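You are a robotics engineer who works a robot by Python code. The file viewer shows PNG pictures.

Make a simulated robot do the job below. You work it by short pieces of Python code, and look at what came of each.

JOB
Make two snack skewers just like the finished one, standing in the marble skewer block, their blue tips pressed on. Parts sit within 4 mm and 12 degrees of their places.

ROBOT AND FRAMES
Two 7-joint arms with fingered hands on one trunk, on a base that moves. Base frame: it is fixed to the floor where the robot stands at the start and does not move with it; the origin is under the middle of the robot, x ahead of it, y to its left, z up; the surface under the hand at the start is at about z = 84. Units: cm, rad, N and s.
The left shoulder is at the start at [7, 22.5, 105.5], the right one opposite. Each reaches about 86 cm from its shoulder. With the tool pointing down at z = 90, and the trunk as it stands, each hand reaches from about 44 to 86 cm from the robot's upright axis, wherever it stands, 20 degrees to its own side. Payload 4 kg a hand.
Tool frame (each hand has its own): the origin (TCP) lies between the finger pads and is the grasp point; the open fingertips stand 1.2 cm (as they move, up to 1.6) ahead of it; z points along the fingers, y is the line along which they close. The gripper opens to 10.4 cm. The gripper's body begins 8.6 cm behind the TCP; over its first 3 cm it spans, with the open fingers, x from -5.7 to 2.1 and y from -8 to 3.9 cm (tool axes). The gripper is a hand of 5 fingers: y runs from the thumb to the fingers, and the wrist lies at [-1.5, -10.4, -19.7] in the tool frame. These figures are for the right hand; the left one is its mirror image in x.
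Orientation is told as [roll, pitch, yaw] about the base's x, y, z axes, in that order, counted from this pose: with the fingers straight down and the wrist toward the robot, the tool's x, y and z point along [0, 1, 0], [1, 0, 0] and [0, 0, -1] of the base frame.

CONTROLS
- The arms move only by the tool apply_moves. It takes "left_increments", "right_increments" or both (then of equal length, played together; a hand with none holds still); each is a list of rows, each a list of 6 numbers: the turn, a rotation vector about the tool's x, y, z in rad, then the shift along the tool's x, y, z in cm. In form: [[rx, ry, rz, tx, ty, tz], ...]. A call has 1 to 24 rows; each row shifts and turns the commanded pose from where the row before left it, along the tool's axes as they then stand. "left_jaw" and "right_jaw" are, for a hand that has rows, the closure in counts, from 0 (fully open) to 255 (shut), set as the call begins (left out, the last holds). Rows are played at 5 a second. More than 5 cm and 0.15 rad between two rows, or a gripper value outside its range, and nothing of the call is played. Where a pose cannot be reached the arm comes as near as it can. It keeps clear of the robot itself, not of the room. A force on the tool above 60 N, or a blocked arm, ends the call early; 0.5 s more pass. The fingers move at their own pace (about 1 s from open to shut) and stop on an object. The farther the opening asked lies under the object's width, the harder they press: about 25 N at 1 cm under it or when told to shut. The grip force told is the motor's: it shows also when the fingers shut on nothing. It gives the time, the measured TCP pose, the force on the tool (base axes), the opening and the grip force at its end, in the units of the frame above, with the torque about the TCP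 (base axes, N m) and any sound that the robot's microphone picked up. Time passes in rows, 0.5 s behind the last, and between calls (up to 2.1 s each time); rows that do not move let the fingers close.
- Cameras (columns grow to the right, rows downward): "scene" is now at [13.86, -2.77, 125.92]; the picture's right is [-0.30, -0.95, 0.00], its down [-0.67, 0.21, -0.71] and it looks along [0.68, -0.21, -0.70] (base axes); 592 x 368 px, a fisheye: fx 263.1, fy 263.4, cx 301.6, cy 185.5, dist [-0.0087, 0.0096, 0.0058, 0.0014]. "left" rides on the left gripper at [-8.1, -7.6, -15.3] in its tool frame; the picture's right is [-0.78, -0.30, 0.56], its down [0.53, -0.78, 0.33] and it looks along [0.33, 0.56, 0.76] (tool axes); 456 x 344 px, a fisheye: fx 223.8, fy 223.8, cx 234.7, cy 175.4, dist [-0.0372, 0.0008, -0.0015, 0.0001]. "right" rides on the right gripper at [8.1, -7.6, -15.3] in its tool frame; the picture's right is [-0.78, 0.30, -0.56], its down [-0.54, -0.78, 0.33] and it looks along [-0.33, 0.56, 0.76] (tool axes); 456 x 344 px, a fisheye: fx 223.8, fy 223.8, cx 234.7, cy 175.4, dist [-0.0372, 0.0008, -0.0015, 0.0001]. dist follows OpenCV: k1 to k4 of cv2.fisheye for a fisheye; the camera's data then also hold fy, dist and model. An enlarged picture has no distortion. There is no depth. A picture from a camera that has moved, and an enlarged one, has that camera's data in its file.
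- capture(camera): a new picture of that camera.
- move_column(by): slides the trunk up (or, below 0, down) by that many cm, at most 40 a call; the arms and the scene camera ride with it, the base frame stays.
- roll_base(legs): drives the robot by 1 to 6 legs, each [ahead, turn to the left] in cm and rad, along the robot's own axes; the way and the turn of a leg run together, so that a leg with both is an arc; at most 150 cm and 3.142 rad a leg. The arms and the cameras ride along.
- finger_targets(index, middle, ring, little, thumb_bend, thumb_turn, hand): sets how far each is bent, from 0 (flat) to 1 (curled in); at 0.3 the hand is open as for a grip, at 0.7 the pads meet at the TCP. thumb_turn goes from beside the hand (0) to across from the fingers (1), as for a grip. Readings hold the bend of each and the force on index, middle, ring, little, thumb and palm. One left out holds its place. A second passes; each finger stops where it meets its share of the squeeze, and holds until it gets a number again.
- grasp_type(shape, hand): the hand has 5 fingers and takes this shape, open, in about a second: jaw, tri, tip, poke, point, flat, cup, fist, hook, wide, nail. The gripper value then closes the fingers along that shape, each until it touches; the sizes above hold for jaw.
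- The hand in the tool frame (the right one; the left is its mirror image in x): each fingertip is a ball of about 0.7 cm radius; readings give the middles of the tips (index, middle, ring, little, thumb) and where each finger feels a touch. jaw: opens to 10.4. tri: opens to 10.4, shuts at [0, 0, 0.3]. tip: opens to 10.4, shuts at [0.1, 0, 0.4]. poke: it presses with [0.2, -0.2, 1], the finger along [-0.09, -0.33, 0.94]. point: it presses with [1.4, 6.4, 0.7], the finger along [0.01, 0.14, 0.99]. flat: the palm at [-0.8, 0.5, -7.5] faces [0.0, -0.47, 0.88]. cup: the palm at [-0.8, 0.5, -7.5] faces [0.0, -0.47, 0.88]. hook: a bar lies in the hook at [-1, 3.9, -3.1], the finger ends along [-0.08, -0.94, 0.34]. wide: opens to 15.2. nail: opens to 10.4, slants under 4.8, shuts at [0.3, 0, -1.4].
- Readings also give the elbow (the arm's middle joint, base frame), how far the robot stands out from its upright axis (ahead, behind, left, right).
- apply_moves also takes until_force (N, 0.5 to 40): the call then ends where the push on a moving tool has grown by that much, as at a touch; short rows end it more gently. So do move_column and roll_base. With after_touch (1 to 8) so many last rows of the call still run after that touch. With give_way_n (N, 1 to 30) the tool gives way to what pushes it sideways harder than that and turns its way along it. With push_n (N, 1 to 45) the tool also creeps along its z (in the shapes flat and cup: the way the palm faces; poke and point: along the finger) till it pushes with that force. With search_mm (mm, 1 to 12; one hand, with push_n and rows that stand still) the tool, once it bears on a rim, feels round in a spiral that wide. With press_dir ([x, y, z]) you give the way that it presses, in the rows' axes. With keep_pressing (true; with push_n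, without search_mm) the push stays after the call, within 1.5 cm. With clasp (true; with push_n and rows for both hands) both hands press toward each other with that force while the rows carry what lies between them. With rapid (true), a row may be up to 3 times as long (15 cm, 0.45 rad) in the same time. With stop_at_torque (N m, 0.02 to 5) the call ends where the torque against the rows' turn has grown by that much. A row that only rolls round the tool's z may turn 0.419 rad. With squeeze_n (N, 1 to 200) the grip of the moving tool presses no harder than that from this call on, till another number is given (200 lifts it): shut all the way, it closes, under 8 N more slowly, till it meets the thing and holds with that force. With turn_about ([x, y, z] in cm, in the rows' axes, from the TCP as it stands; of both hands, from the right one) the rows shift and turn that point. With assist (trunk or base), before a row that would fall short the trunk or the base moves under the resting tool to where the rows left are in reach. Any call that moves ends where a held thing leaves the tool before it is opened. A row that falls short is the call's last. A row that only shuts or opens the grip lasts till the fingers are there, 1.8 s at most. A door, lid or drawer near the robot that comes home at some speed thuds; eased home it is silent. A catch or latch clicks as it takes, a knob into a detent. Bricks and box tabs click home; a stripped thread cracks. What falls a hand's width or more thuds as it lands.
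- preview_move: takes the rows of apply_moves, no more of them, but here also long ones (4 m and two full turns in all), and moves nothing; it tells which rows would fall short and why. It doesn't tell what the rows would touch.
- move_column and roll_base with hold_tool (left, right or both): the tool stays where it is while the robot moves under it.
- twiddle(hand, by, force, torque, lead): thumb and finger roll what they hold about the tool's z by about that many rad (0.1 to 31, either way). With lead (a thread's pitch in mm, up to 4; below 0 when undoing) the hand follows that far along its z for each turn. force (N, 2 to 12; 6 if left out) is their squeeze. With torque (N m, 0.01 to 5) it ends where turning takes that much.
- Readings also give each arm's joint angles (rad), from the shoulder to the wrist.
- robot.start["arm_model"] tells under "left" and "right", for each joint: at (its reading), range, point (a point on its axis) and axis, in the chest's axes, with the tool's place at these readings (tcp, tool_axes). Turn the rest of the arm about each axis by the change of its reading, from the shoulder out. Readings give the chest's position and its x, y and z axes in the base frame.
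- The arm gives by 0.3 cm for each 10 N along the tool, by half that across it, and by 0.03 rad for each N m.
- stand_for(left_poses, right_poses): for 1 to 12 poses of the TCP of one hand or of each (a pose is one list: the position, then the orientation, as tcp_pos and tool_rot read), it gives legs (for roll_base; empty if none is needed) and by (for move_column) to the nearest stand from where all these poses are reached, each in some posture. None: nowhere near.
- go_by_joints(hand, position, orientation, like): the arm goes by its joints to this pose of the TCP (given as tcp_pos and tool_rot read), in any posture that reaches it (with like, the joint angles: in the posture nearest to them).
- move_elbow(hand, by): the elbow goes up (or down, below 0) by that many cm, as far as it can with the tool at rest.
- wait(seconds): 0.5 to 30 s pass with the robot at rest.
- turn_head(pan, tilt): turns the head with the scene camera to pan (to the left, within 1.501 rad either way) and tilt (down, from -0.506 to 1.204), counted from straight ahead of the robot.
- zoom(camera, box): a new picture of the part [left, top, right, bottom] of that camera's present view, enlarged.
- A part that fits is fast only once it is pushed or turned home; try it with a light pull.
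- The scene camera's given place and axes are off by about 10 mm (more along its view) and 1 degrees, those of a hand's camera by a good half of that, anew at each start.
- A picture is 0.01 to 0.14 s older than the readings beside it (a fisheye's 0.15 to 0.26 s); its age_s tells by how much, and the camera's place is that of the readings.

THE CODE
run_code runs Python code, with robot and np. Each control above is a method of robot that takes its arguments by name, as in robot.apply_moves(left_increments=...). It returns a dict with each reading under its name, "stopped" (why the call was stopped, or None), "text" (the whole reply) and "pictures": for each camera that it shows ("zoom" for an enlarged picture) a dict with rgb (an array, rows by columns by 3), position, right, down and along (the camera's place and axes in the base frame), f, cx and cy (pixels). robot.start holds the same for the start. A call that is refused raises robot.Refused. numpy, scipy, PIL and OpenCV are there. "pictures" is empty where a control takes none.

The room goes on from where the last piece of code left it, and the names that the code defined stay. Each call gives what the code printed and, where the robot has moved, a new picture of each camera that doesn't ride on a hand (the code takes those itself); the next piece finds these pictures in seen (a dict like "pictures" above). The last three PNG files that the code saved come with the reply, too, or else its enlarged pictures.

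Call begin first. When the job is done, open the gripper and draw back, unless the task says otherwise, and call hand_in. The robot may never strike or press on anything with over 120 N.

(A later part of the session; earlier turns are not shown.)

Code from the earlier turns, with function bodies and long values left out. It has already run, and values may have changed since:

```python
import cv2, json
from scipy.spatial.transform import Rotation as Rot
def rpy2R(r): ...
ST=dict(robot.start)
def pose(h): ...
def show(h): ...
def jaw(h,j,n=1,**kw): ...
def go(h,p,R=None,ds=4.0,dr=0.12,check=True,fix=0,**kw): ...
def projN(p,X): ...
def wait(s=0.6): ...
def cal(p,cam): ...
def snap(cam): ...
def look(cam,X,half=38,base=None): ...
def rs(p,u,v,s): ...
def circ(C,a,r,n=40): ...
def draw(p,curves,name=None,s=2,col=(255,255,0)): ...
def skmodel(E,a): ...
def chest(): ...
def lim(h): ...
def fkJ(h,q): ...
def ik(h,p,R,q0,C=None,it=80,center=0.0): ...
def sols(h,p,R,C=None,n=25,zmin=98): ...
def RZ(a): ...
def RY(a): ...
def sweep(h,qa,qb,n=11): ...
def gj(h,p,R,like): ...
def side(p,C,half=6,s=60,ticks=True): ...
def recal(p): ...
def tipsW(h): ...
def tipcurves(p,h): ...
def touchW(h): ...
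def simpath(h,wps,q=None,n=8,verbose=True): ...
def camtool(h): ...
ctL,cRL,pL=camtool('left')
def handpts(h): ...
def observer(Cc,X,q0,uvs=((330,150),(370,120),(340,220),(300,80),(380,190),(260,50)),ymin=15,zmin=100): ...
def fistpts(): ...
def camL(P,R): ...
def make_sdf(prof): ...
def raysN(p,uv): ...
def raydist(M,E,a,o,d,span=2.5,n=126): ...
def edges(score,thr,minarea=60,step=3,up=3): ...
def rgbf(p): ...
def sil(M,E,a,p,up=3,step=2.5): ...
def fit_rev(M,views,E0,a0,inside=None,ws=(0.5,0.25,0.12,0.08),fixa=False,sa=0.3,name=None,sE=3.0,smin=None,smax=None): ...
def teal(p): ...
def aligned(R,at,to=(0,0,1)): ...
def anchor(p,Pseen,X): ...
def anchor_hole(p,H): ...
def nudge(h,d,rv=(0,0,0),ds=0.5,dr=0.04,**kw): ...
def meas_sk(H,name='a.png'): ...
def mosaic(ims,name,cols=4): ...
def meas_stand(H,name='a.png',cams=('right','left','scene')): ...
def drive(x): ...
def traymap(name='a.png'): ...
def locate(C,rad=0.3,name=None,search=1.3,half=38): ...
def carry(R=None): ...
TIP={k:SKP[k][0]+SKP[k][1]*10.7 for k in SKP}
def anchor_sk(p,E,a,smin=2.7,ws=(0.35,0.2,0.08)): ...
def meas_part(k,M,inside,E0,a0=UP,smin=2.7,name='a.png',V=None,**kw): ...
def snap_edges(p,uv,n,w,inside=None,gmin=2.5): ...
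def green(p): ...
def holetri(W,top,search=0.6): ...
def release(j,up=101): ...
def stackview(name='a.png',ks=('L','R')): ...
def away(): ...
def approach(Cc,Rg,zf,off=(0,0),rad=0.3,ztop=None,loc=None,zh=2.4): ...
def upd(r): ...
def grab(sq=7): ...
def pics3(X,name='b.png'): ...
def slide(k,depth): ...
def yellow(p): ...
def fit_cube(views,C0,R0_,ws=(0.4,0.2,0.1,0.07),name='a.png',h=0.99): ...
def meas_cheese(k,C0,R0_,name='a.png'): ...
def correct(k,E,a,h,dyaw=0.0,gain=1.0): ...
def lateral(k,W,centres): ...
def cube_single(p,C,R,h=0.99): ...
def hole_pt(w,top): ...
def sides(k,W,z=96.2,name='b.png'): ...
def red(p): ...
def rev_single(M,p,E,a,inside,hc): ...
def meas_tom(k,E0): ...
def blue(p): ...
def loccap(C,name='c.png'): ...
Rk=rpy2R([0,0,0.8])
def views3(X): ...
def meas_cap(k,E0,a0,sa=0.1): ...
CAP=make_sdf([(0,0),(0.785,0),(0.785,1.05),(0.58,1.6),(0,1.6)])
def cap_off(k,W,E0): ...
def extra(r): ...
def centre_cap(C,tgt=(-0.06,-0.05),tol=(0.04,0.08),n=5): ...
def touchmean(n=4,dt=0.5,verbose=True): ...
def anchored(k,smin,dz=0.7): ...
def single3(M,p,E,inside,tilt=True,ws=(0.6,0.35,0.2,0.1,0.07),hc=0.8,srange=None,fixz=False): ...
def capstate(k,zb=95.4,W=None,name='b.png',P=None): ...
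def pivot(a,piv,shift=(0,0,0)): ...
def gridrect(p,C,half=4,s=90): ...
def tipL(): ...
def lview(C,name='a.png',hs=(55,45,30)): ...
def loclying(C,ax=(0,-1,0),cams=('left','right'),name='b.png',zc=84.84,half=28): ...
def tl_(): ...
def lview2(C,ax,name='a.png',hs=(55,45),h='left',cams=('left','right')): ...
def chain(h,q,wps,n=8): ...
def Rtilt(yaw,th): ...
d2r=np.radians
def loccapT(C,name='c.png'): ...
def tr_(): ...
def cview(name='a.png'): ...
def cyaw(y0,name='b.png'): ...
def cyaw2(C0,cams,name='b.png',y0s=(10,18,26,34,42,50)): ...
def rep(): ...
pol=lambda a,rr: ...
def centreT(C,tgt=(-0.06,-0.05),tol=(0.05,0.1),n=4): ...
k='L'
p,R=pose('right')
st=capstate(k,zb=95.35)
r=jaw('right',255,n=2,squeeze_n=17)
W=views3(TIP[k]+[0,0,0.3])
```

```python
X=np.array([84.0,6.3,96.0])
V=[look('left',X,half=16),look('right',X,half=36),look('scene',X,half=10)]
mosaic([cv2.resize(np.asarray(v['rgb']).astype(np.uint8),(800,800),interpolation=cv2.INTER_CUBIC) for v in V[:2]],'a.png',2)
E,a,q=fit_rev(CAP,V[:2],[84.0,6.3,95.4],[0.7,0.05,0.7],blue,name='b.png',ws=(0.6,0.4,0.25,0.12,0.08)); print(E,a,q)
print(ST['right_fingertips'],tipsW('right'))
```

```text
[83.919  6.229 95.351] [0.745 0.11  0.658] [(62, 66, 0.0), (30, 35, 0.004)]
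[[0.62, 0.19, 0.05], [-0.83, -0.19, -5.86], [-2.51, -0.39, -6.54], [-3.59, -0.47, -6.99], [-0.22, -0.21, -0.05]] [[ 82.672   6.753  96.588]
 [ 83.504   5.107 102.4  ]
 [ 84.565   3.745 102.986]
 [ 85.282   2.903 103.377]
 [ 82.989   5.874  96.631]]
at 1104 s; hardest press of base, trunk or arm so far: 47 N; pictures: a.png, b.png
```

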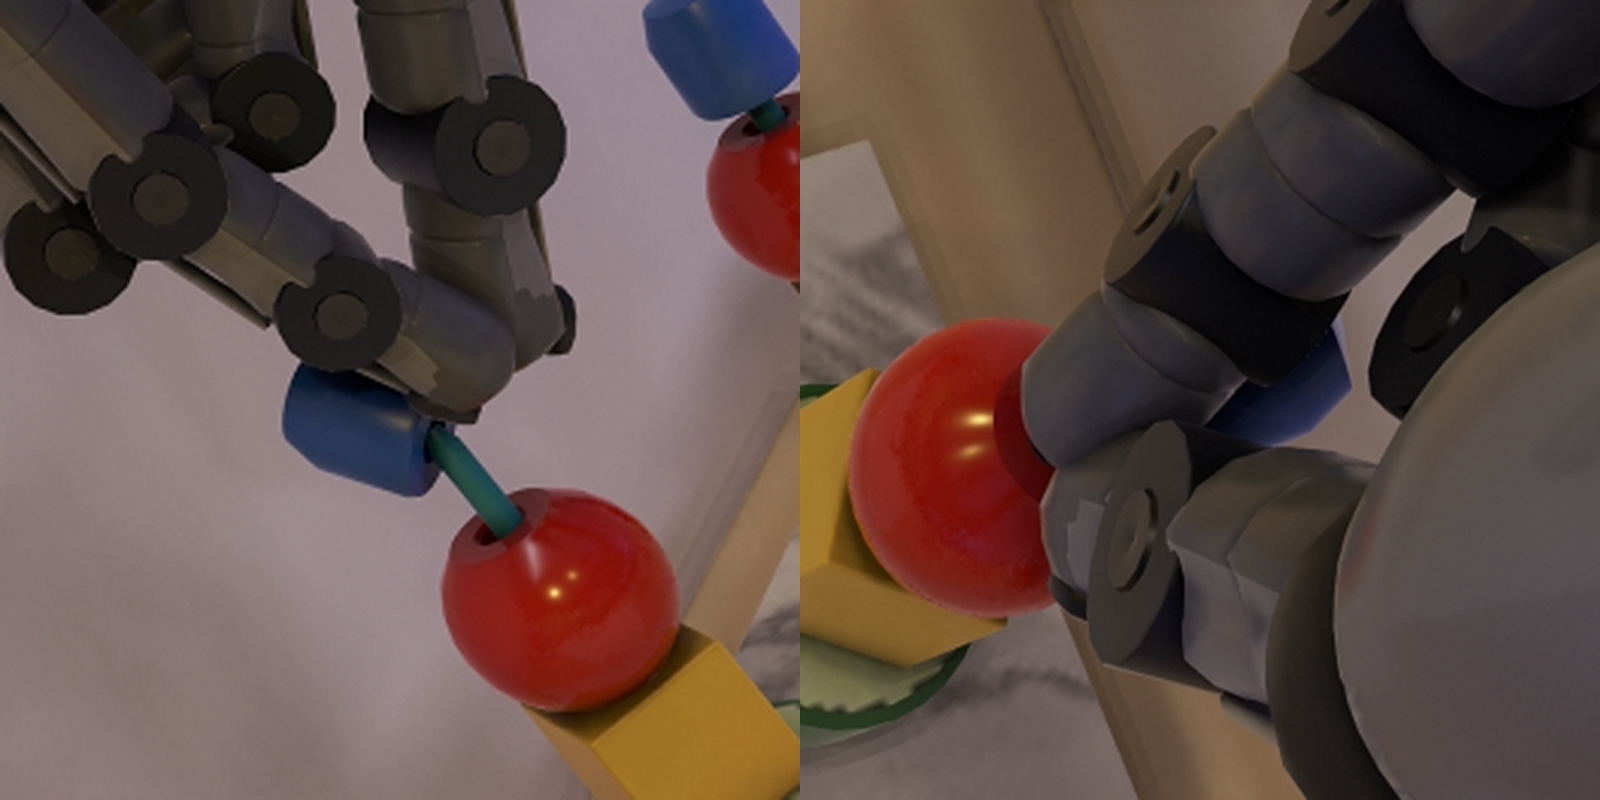

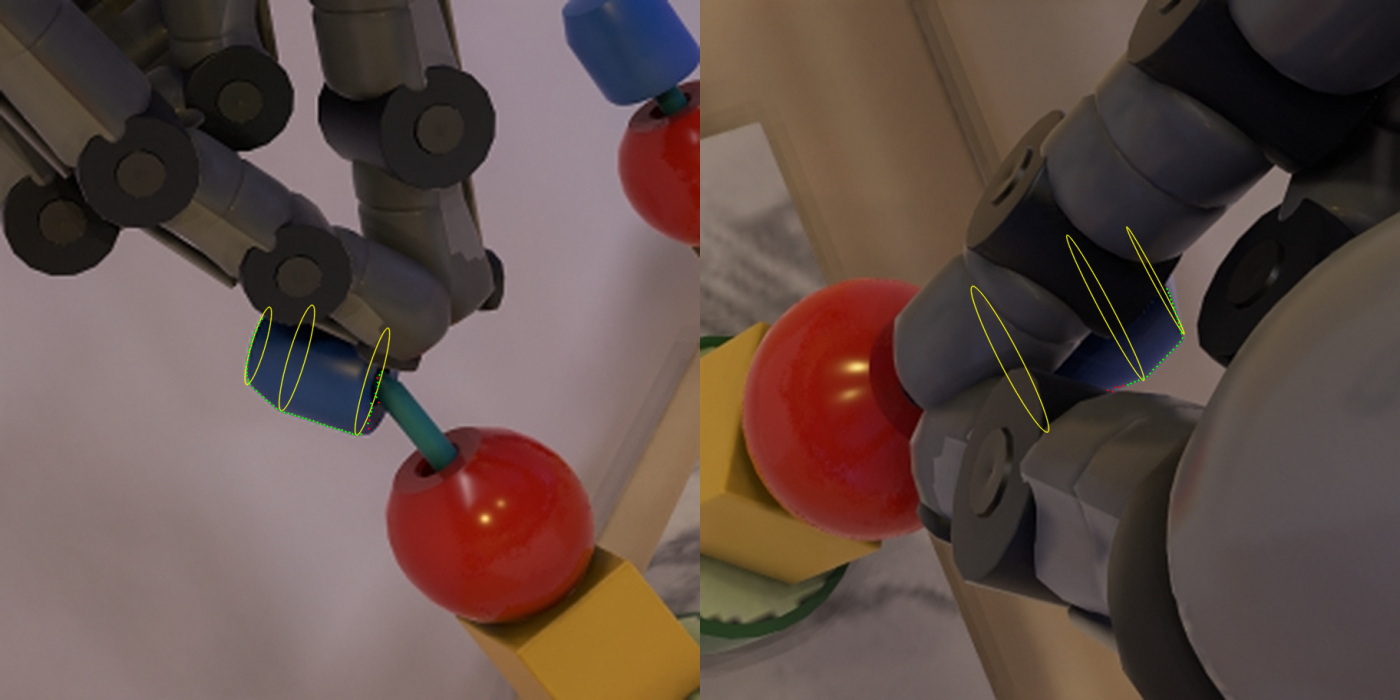

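```python
r=nudge('right',[-0.45,-0.03,0.0],ds=0.03); wait(0.8); show('right'); print([l for l in extra(r) if 'heard' in l])
V=[look('left',X,half=20),look('right',X,half=40)]
mosaic([cv2.resize(np.asarray(v['rgb']).astype(np.uint8),(800,800),interpolation=cv2.INTER_CUBIC) for v in V[:2]],'a.png',2)
```

```text
STOPPED stopped in row 3 (right hand): the held thing left the tool; the commanded pose is now the measured one
right t 1105.5 pos [82.78, 6.27, 96.68] rot [0.05, -0.033, 0.792] F [-1.4, 0.1, 1.5] open 0.0 grip 8.4 ff [0.0, 0.0, 0.0, 0.1, 0.0, 0.0] stop None
[]
at 1106 s; hardest press of base, trunk or arm so far: 47 N; pictures: scene, a.png
```

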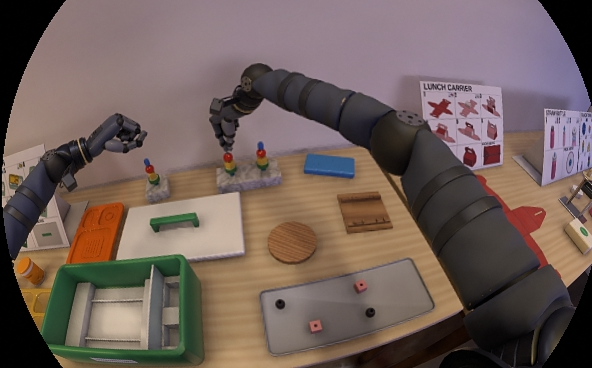

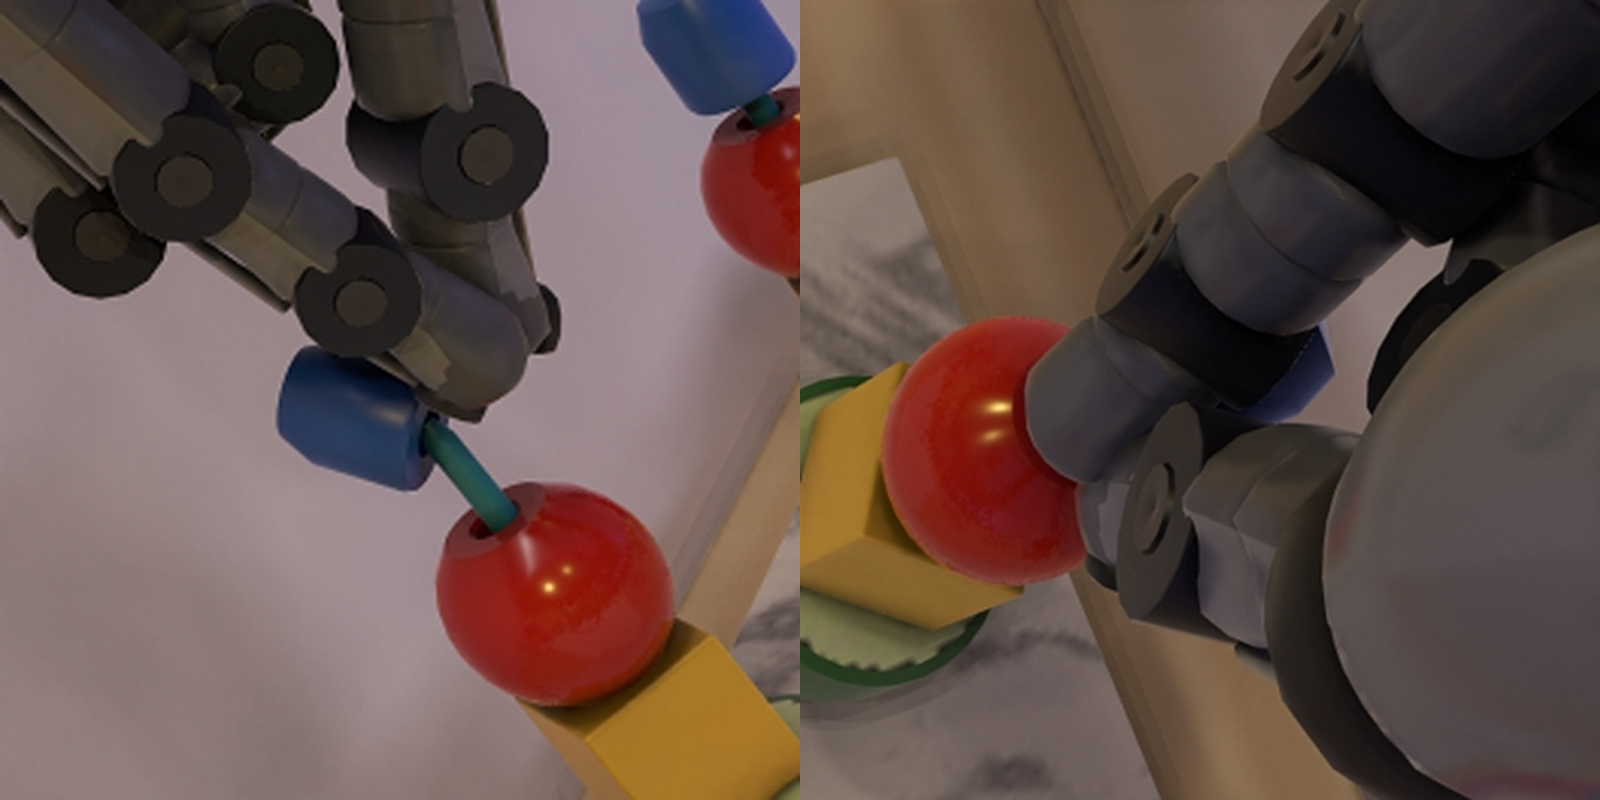

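```python
r=nudge('right',[-0.7,0,0.7],ds=0.06); r=nudge('right',[-0.8,0,2.8],ds=0.25); wait(1.0); show('right'); print([l for l in extra(r) if 'heard' in l])
r=jaw('right',175,n=4,squeeze_n=6); wait(1.0)
V=[look('left',X,half=20),look('right',X,half=34),look('scene',X,half=13)]
E,a,q=fit_rev(CAP,V,[83.9,6.23,95.35],[0.745,0.11,0.658],blue,name='b.png',ws=(0.6,0.4,0.25,0.12,0.08)); print(E,a,q)
mosaic([cv2.resize(np.asarray(v['rgb']).astype(np.uint8),(600,600),interpolation=cv2.INTER_CUBIC) for v in V],'a.png',3)
```

```text
right t 1112.8 pos [81.37, 6.16, 99.96] rot [0.05, -0.033, 0.792] F [0.0, 0.1, 0.1] open 0.0 grip 17.0 ff [0.1, 0.0, 0.1, 0.1, 0.0, 0.1] stop None
[]
[83.125  6.116 95.516] [0.665 0.21  0.717] [(86, 102, 0.007), (138, 140, 0.001), (59, 72, 0.003)]
at 1116 s; hardest press of base, trunk or arm so far: 47 N; pictures: scene, b.png, a.png
```

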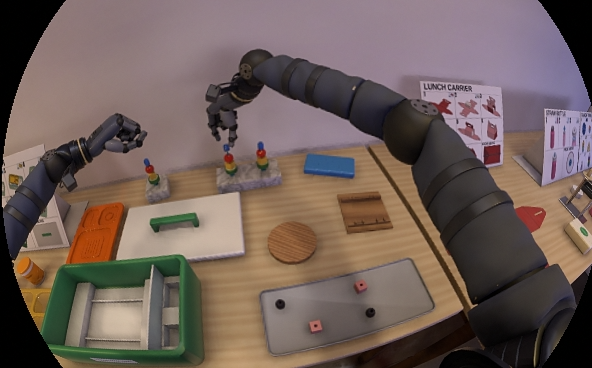

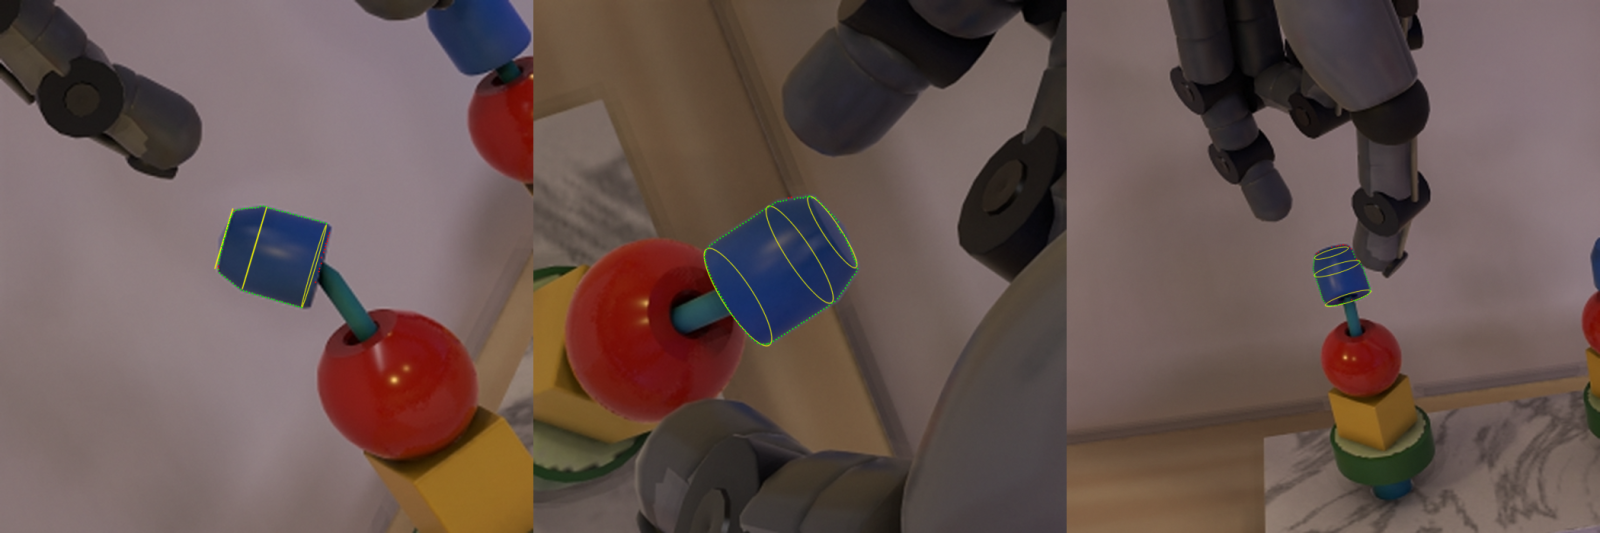

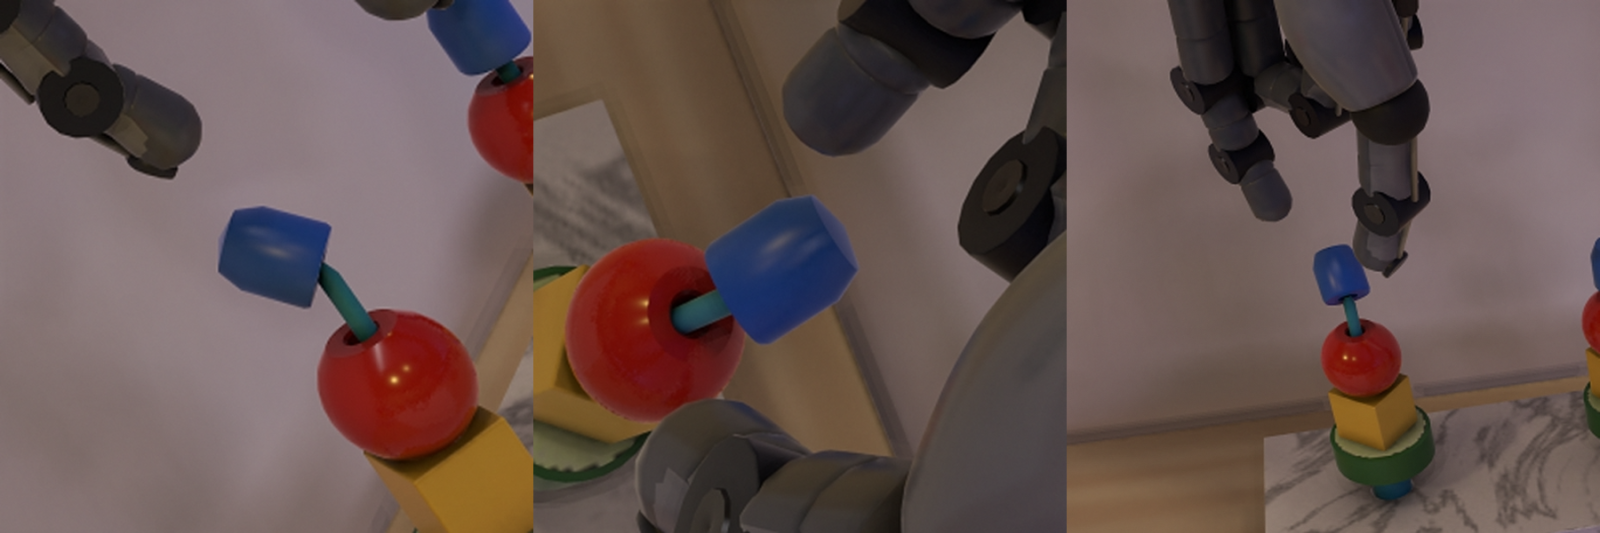

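```python
Eh,ah=E.copy(),a.copy(); az=np.arctan2(ah[1],ah[0]); print('az',np.degrees(az),'tilt',np.degrees(np.arccos(ah[2])),ST['stands out'],ST['trunk travel left (down, up)'])
def RtL(yaw,th): return rpy2R([0,0,yaw])@Rot.from_rotvec([0,-th,0]).as_matrix()   # th>0: toward the little finger of the left hand
Rh=RtL(az-np.pi/2,d2r(-6)); print(Rh, Rh.T@ah)
Gh=Eh+0.85*ah
def boxclr(pts):
    m=99
    for a_,b_,ra,rb in ((pts[1],pts[3],6.5,6.5),(pts[3],pts[5],6.5,4.5)):
        for s in np.linspace(0,1,15):
            P=a_+(b_-a_)*s; Q=np.clip(P,[33,9.5,80],[52,44,95]); m=min(m,np.linalg.norm(P-Q)-(ra+(rb-ra)*s))
    return round(m,1)
for q,el,m in sols('left',Gh,Rh,zmin=100): print('pinch',q,el,m,boxclr(ik('left',Gh,Rh,q)[2]))
for yaw in (-1.8,-1.5,-1.2,-0.8):
    Rs=RtL(yaw,d2r(-50)); P=np.array([70,-8,85.1]); print(yaw,'cam',P+Rs@ctL)
    for z0 in (-1.2,-1.6,-2.0):
        q,e,pts,m=ik('left',P,Rs,[1.0-(z0+1.2),0.6,z0,1.7,1.0,-0.7,-0.5]); print('   ',q,round(e,3),pts[3],round(m,2),boxclr(pts))
```

```text
az 17.506359119286696 tilt 44.174500806350665 [75.6, 27.0, 57.4, 30.8] [-62.9, 31.1]
[[ 0.948  0.301  0.1  ]
 [ 0.299 -0.954  0.031]
 [ 0.105  0.    -0.995]] [ 0.768 -0.    -0.64 ]
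pinch [ 1.603  0.243 -1.539  0.711 -1.154  1.113  2.222] [ 51.502  28.358 114.409] 0.64 12.3
pinch [ 1.453  0.203 -1.08   0.71   1.552 -1.271 -0.886] [ 51.564  27.298 110.411] 0.6 8.9
-1.8 cam [54.565  3.964 89.094]
    [ 1.053  0.414 -1.353  1.691  0.789 -0.621 -0.737] 0.0 [46.168 33.85  98.332] 0.81 -3.2
    [ 1.258  0.43  -1.616  1.691  0.718 -0.483 -0.459] 0.0 [ 48.331  34.309 103.742] 0.82 1.0
    [ 1.413  0.409 -1.815  1.691  0.583 -0.39  -0.172] 0.0 [ 49.61   33.721 107.966] 0.75 2.6
-1.5 cam [51.719 -1.131 89.094]
    [ 0.965  0.316 -1.3    1.745  0.337 -0.895 -0.297] 0.0 [45.601 30.785 95.558] 0.72 -5.9
    [ 1.171  0.345 -1.545  1.745  0.33  -0.827 -0.038] 0.0 [ 48.263  31.639 100.999] 0.75 -0.5
    [ 1.365  0.328 -1.775  1.745  0.301 -0.766  0.222] 0.0 [ 50.128  31.15  106.397] 0.73 1.2
-1.2 cam [50.506 -6.841 89.094]
    [ 0.927  0.179 -1.296  1.708  0.081 -1.187 -0.039] 0.0 [45.568 26.374 94.055] 0.58 -6.5
    [ 1.145  0.212 -1.541  1.707  0.172 -1.158  0.207] 0.0 [48.787 27.368 99.868] 0.61 -1.6
    [ 1.361  0.194 -1.783  1.708  0.253 -1.11   0.45 ] 0.001 [ 50.951  26.792 106.067] 0.59 1.6
-0.8 cam [ 51.593 -14.524  89.094]
    [ 0.923 -0.03  -1.298  1.522 -0.112 -1.519  0.197] 0.0 [45.558 19.473 93.879] 0.37 -6.5
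    [ 1.133  0.003 -1.533  1.522  0.102 -1.52   0.423] 0.0 [48.905 20.476 99.394] 0.4 -2.1
    [ 1.353 -0.015 -1.778  1.522  0.318 -1.472  0.652] 0.0 [ 51.074  19.896 105.783] 0.39 2.6
at 1116 s; hardest press of base, trunk or arm so far: 47 N; pictures: none, as the robot has not moved
```

```python
r=nudge('right',[-1,0,3],ds=0.7); r=go('right',[76,-8,104],Rk,ds=2)
r=go('right',[81,-13,105],rpy2R([0,-0.85,1.15]),ds=2,dr=0.1); print(extra(r),ST['right_elbow'])
def lgo(p,R,parts=3,zmin=108,**kw):
    p0,Ra=pose('left'); rv=Rot.from_matrix(Ra.T@R).as_rotvec()
    for s in np.linspace(0,1,parts+1)[1:]:
        r=go('left',p0+(np.array(p)-p0)*s,Ra@Rot.from_rotvec(rv*s).as_matrix(),**kw)
        cl=boxclr(ik('left',*pose('left'),ST['left_joint angles'])[2]); print('  elbow',ST['left_elbow'],'clear',cl,[l for l in extra(r) if 'leant' in l or 'heard' in l or 'stopped' in l])
        assert not r['stopped']
        if ST['left_elbow'][2]<zmin: r=upd(robot.move_elbow(hand='left',by=float(zmin+3-ST['left_elbow'][2])))
    return r
r=lgo([78,17,105],Rh,parts=4,ds=2,dr=0.08)
r=upd(robot.grasp_type(shape='tip',hand='left')); r=jaw('left',183,n=4,squeeze_n=5); wait(1.0); show('left'); print(ST['left_joint angles'],ST['left_fingertips'])
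V=[look('left',Gh,half=26),look('right',Gh,half=22),look('scene',Gh,half=13)]
E,a,q=fit_rev(CAP,V,Eh,ah,blue,name='b.png',ws=(0.6,0.4,0.25,0.12,0.08)); print(E,a,q,[v['position'] for v in V])
```

```text
['hardest press of base, trunk or arm so far: 47 N', 'stops so far: 1'] [44.31, -41.2, 103.93]
  elbow [38.38, 49.04, 110.59] clear 9.5 []
  elbow [40.87, 47.05, 113.23] clear 11.9 []
  elbow [44.07, 43.57, 116.22] clear 13.3 []
  elbow [46.65, 39.72, 118.24] clear 14.2 []
left t 1129.8 pos [77.91, 17.09, 105.0] rot [0.111, 0.0, -1.271] F [-0.2, -0.3, 0.0] open 2.98 grip 0.0 ff [0.1, 0.0, 0.0, 0.0, 0.0, 0.0] stop None
[1.737, 0.614, -1.503, 1.108, 2.004, -1.244, -0.827] [[-0.02, 2.23, 0.41], [0.91, -0.37, -4.72], [2.46, -0.72, -5.58], [3.67, -0.75, -6.1], [-0.04, -2.35, 0.31]]
[83.058  6.16  95.594] [0.696 0.182 0.695] [(123, 128, 0.004), (102, 110, -0.001), (34, 77, 0.011)] [array([ 65.951,  21.766, 120.118]), array([ 67.381, -24.882, 109.733]), array([ 25.399,  -1.571, 134.787])]
at 1130 s; hardest press of base, trunk or arm so far: 47 N; pictures: scene, b.png
```

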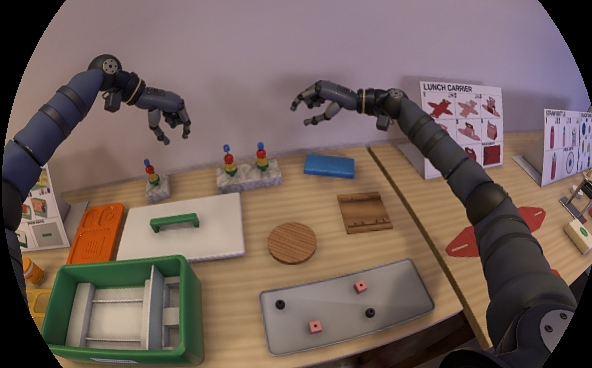

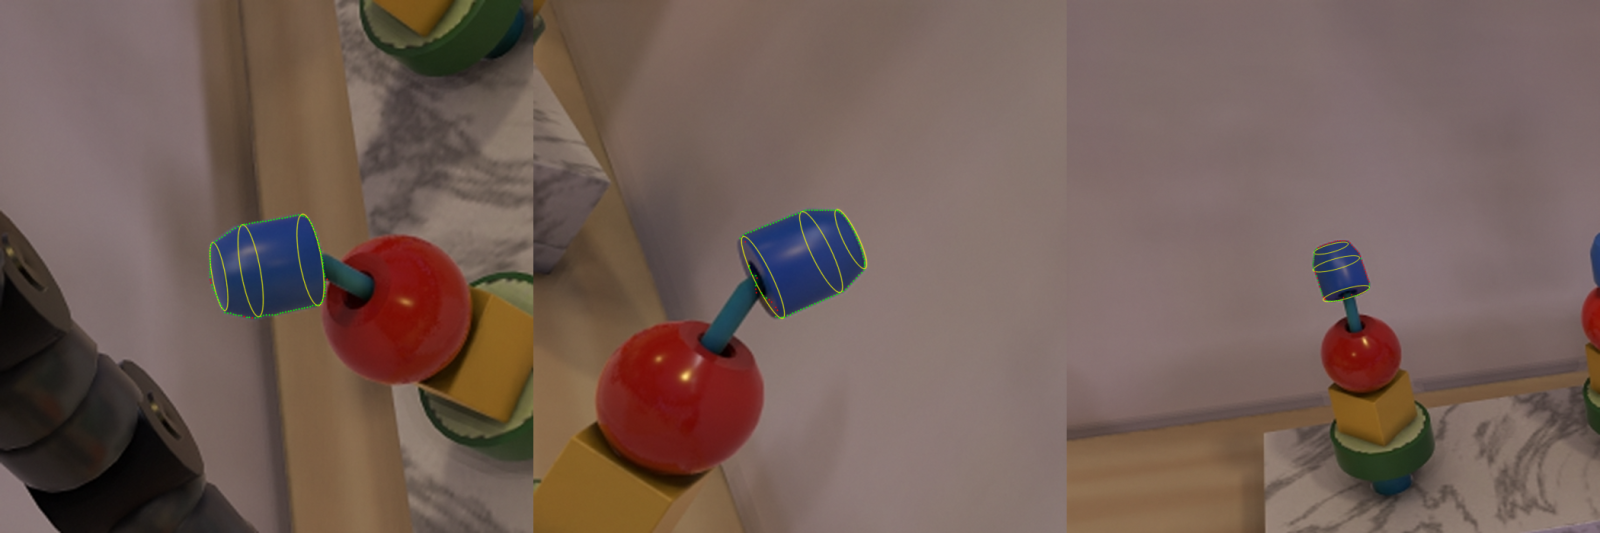

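```python
Eh=(Eh+E)/2; ah=(ah+a)/np.linalg.norm(ah+a); az=np.arctan2(ah[1],ah[0]); Gh=Eh+0.85*ah
Rh=RtL(az-np.pi/2,d2r(-5)); pl=np.array([-0.05,0,0.35])
r=go('left',Gh+[0,0,5]-Rh@pl,Rh,ds=1.5); r=go('left',Gh+[0,0,2.2]-Rh@pl,Rh,ds=0.4); wait(1.2); show('left'); print(extra(r),ST['left_elbow'])
def hang(name='b.png'):
    V=[look('left',Gh,half=45),look('right',Gh,half=26),look('scene',Gh,half=16)]
    E,a,q=fit_rev(CAP,V[:2],Eh,ah,blue,name='t.png',ws=(0.6,0.4,0.25,0.12,0.08)); p,R=pose('left'); t=tipsW('left'); m=p+R@pl; G=E+0.85*a
    n=np.cross(R[:,1],a); print(E,a,q,'G-m world',G-m,'along a %.2f closing %.2f across %.2f'%((G-m)@a,(G-m)@R[:,1],(G-m)@n))
    mosaic([cv2.resize(draw(v,tipcurves(v,'left')+[circ(E+a*s,a,r_) for r_,s in CAP['prof'] if r_>0.05]),(700,700),interpolation=cv2.INTER_AREA) for v in V],name,3)
    return G,m,V
G,m,V=hang()
```

```text
left t 1135.4 pos [83.72, 6.37, 98.85] rot [0.088, -0.002, -1.292] F [-0.3, -0.2, 0.2] open 2.98 grip 0.1 ff [0.0, 0.0, 0.1, 0.0, 0.0, 0.0] stop None
["left joints allow a turn about the tool's z of: [0.175, -2.443]", 'hardest press of base, trunk or arm so far: 47 N', 'stops so far: 1'] [51.55, 27.18, 115.62]
[82.937  6.036 95.573] [0.688 0.19  0.701] [(118, 121, -0.002), (55, 87, 0.013)] G-m world [-0.18  -0.167 -2.329] along a -1.79 closing 0.11 across -1.51
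at 1135 s; hardest press of base, trunk or arm so far: 47 N; pictures: scene, t.png, b.png
```

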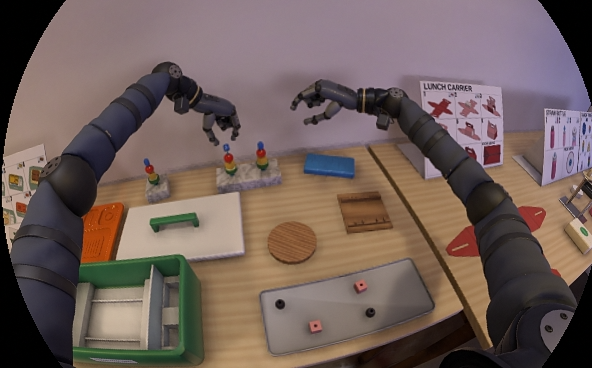

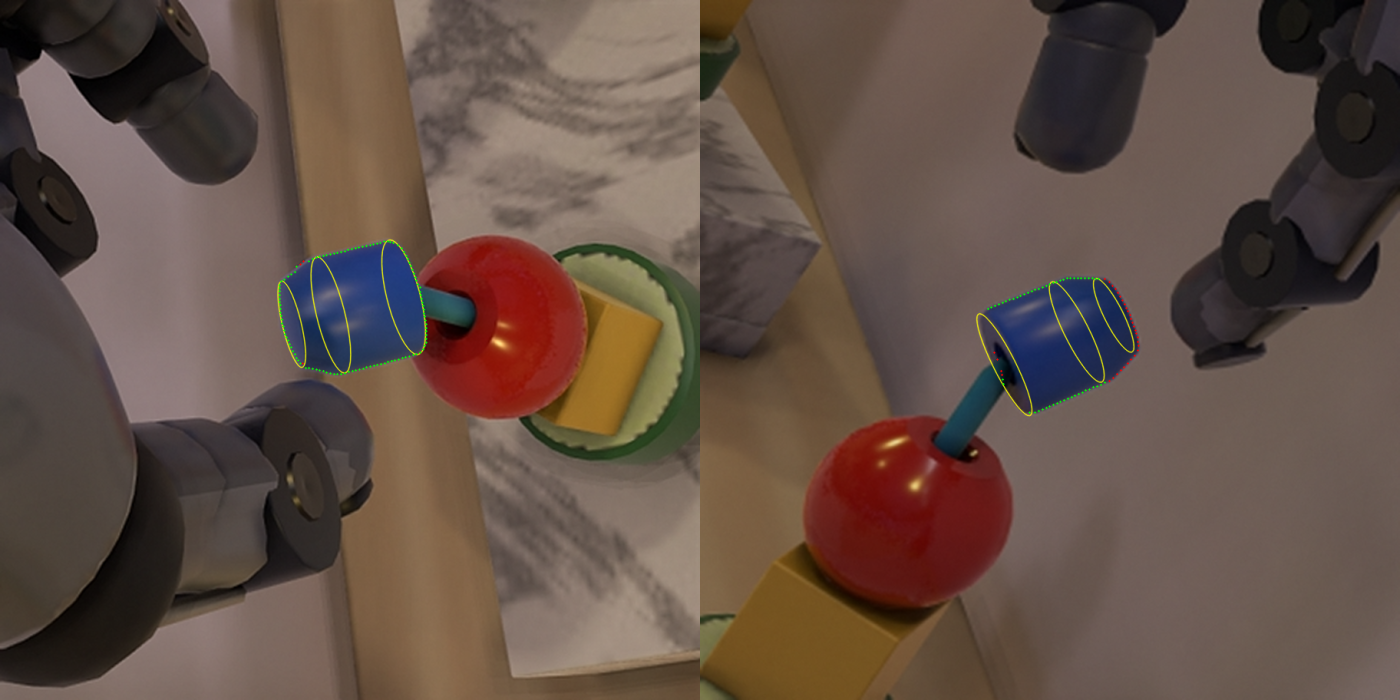

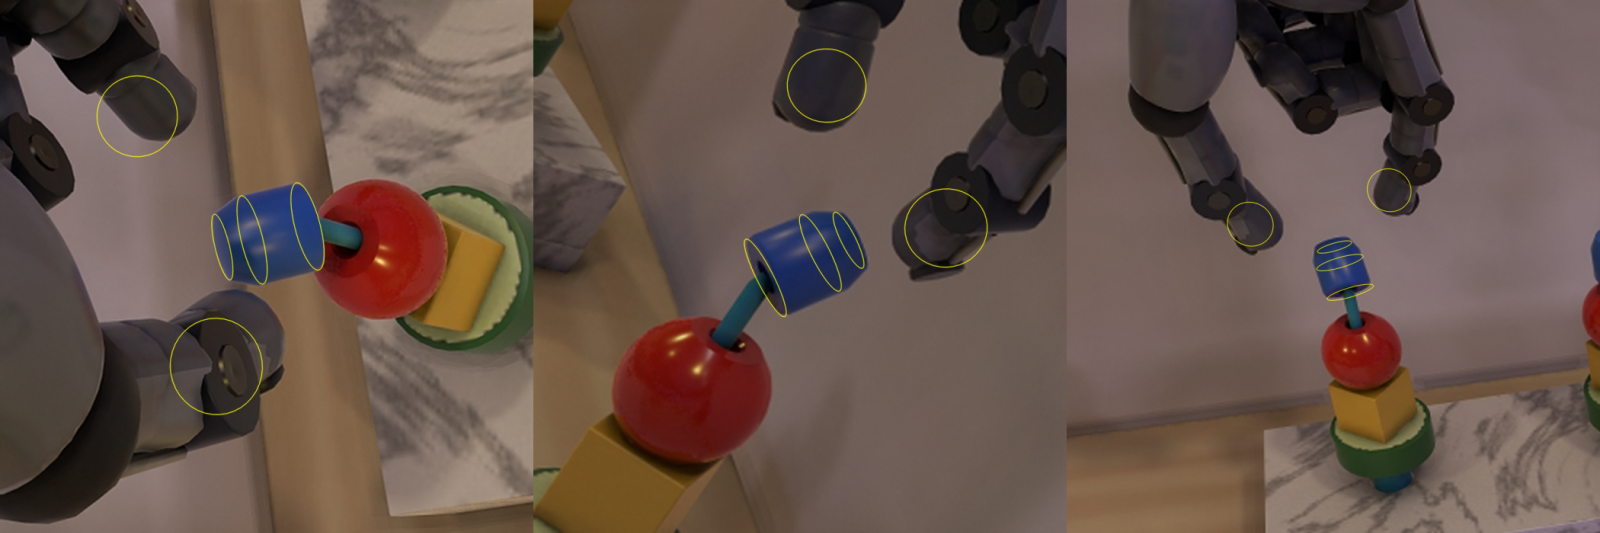

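```python
print(Gh,m)
r=nudge('left',[-0.05,-0.05,-2.28],ds=0.15); wait(1.2); show('left')
G,m,V=hang('t.png')
mosaic([cv2.resize(np.asarray(v['rgb']).astype(np.uint8),(800,800),interpolation=cv2.INTER_CUBIC) for v in (look('left',Gh,half=38),look('right',Gh,half=17))],'a.png',2)
mosaic([cv2.resize(np.asarray(v['rgb']).astype(np.uint8),(800,800),interpolation=cv2.INTER_CUBIC) for v in (look('scene',Gh,half=13),)],'b.png',1)
```

```text
[83.67   6.304 96.155] [83.702  6.364 98.497]
left t 1140.1 pos [83.47, 6.28, 96.6] rot [0.088, -0.002, -1.292] F [-0.4, -0.5, -0.7] open 2.98 grip 0.1 ff [0.0, 0.1, 0.0, 0.0, 0.0, 0.0] stop None
[82.968  6.041 95.639] [0.715 0.196 0.671] [(111, 126, -0.015), (86, 93, 0.001)] G-m world [ 0.123 -0.067 -0.038] along a 0.05 closing 0.10 across -0.10
at 1140 s; hardest press of base, trunk or arm so far: 47 N; pictures: scene, t.png, a.png, b.png
```

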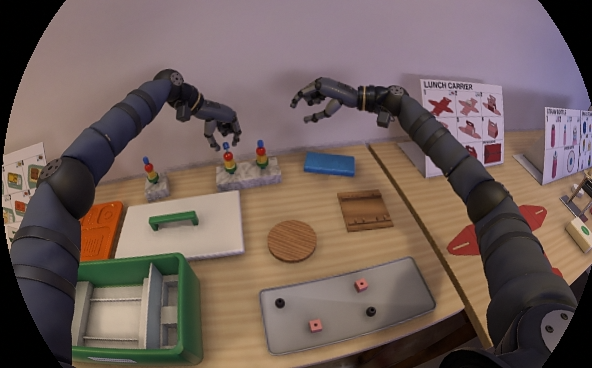

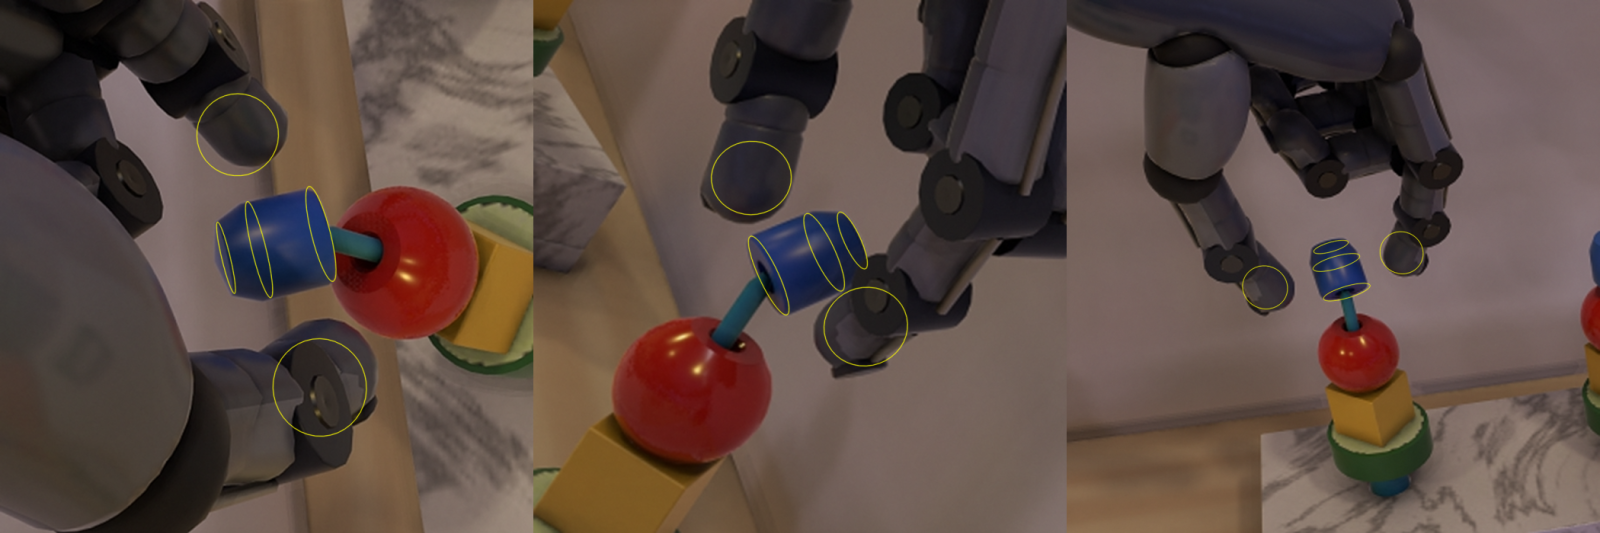

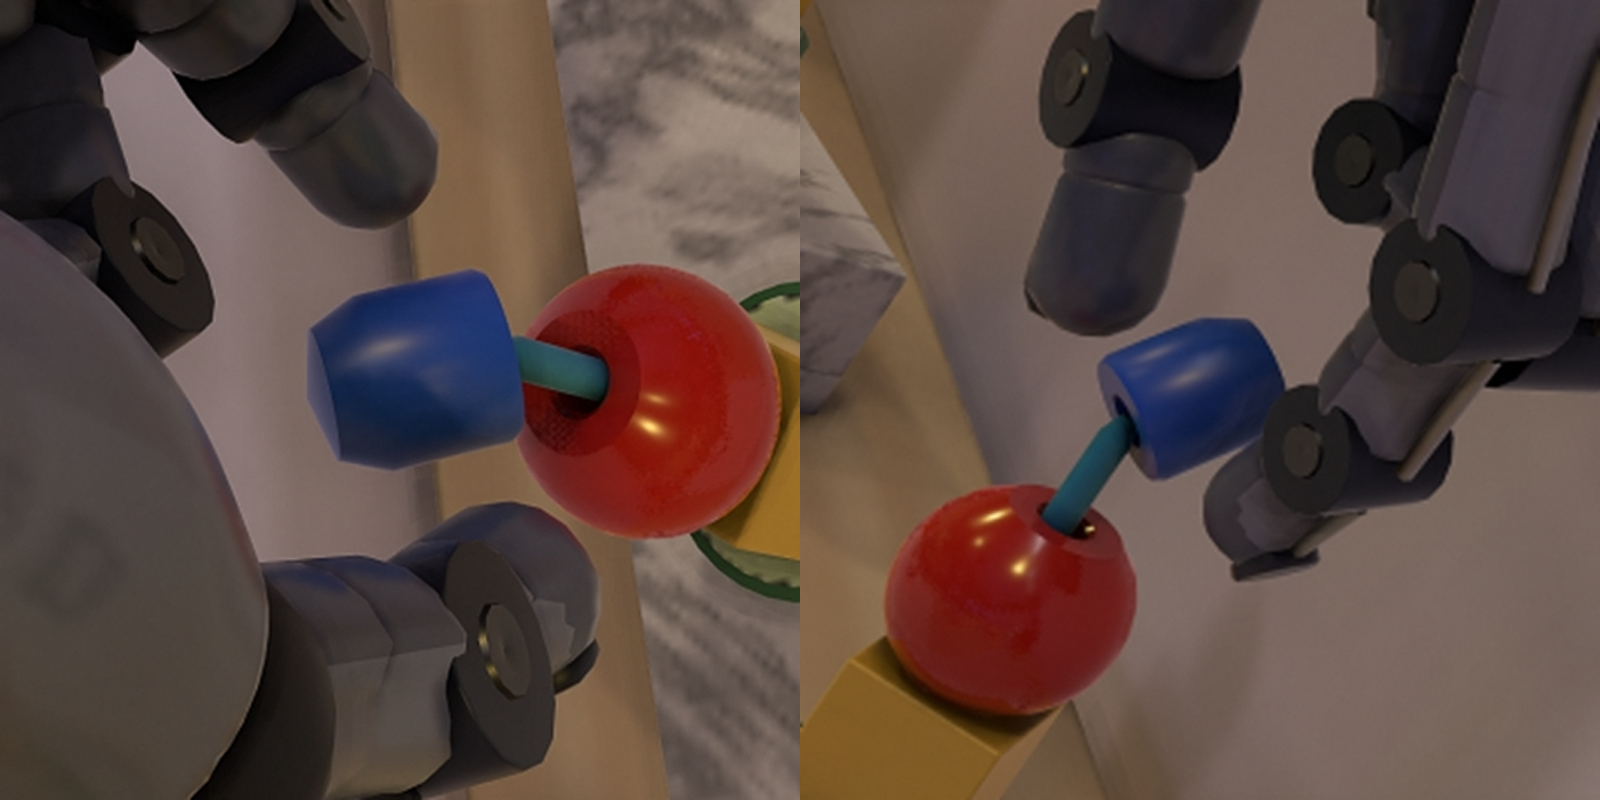

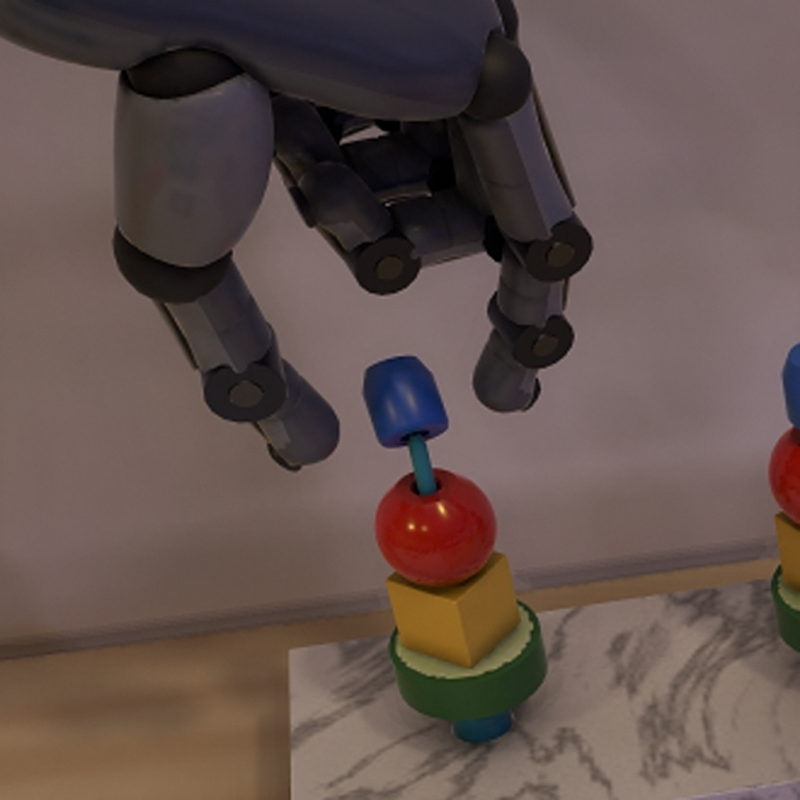

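```python
VV=[look('left',Gh,half=38),look('right',Gh,half=17),look('scene',Gh,half=13)]
meas=[np.array([24,-27])/112,np.array([-15,-2])/88,np.array([-1,3])/47]
A=np.vstack([[v['right'],v['down']] for v in VV]); b=np.concatenate(meas); d=np.linalg.lstsq(A,b,rcond=None)[0]; print('m-G',d,'res',A@d-b)
r=nudge('left',-d*0.9,ds=0.08); wait(1.2); show('left')
r=jaw('left',197,n=3); wait(1.0); show('left')
def pics(name='a.png'):
    mosaic([cv2.resize(np.asarray(v['rgb']).astype(np.uint8),(800,800),interpolation=cv2.INTER_CUBIC) for v in (look('left',Gh,half=38),look('right',Gh,half=17))],name,2)
    mosaic([cv2.resize(np.asarray(v['rgb']).astype(np.uint8),(800,800),interpolation=cv2.INTER_CUBIC) for v in (look('scene',Gh,half=13),)],'b.png',1)
pics()
```

```text
m-G [-0.24  -0.047  0.01 ] res [-0.037  0.119  0.051 -0.052  0.117  0.083]
left t 1142.3 pos [83.68, 6.35, 96.39] rot [0.088, -0.002, -1.292] F [0.2, -0.3, -0.1] open 2.98 grip 0.1 ff [0.1, 0.1, 0.0, 0.0, 0.1, 0.0] stop None
left t 1144.6 pos [83.68, 6.35, 96.39] rot [0.088, -0.002, -1.292] F [-0.3, 0.7, -0.2] open 2.59 grip 0.0 ff [0.0, 0.0, 0.0, 0.0, 0.0, 0.0] stop None
at 1145 s; hardest press of base, trunk or arm so far: 47 N; pictures: scene, a.png, b.png
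```

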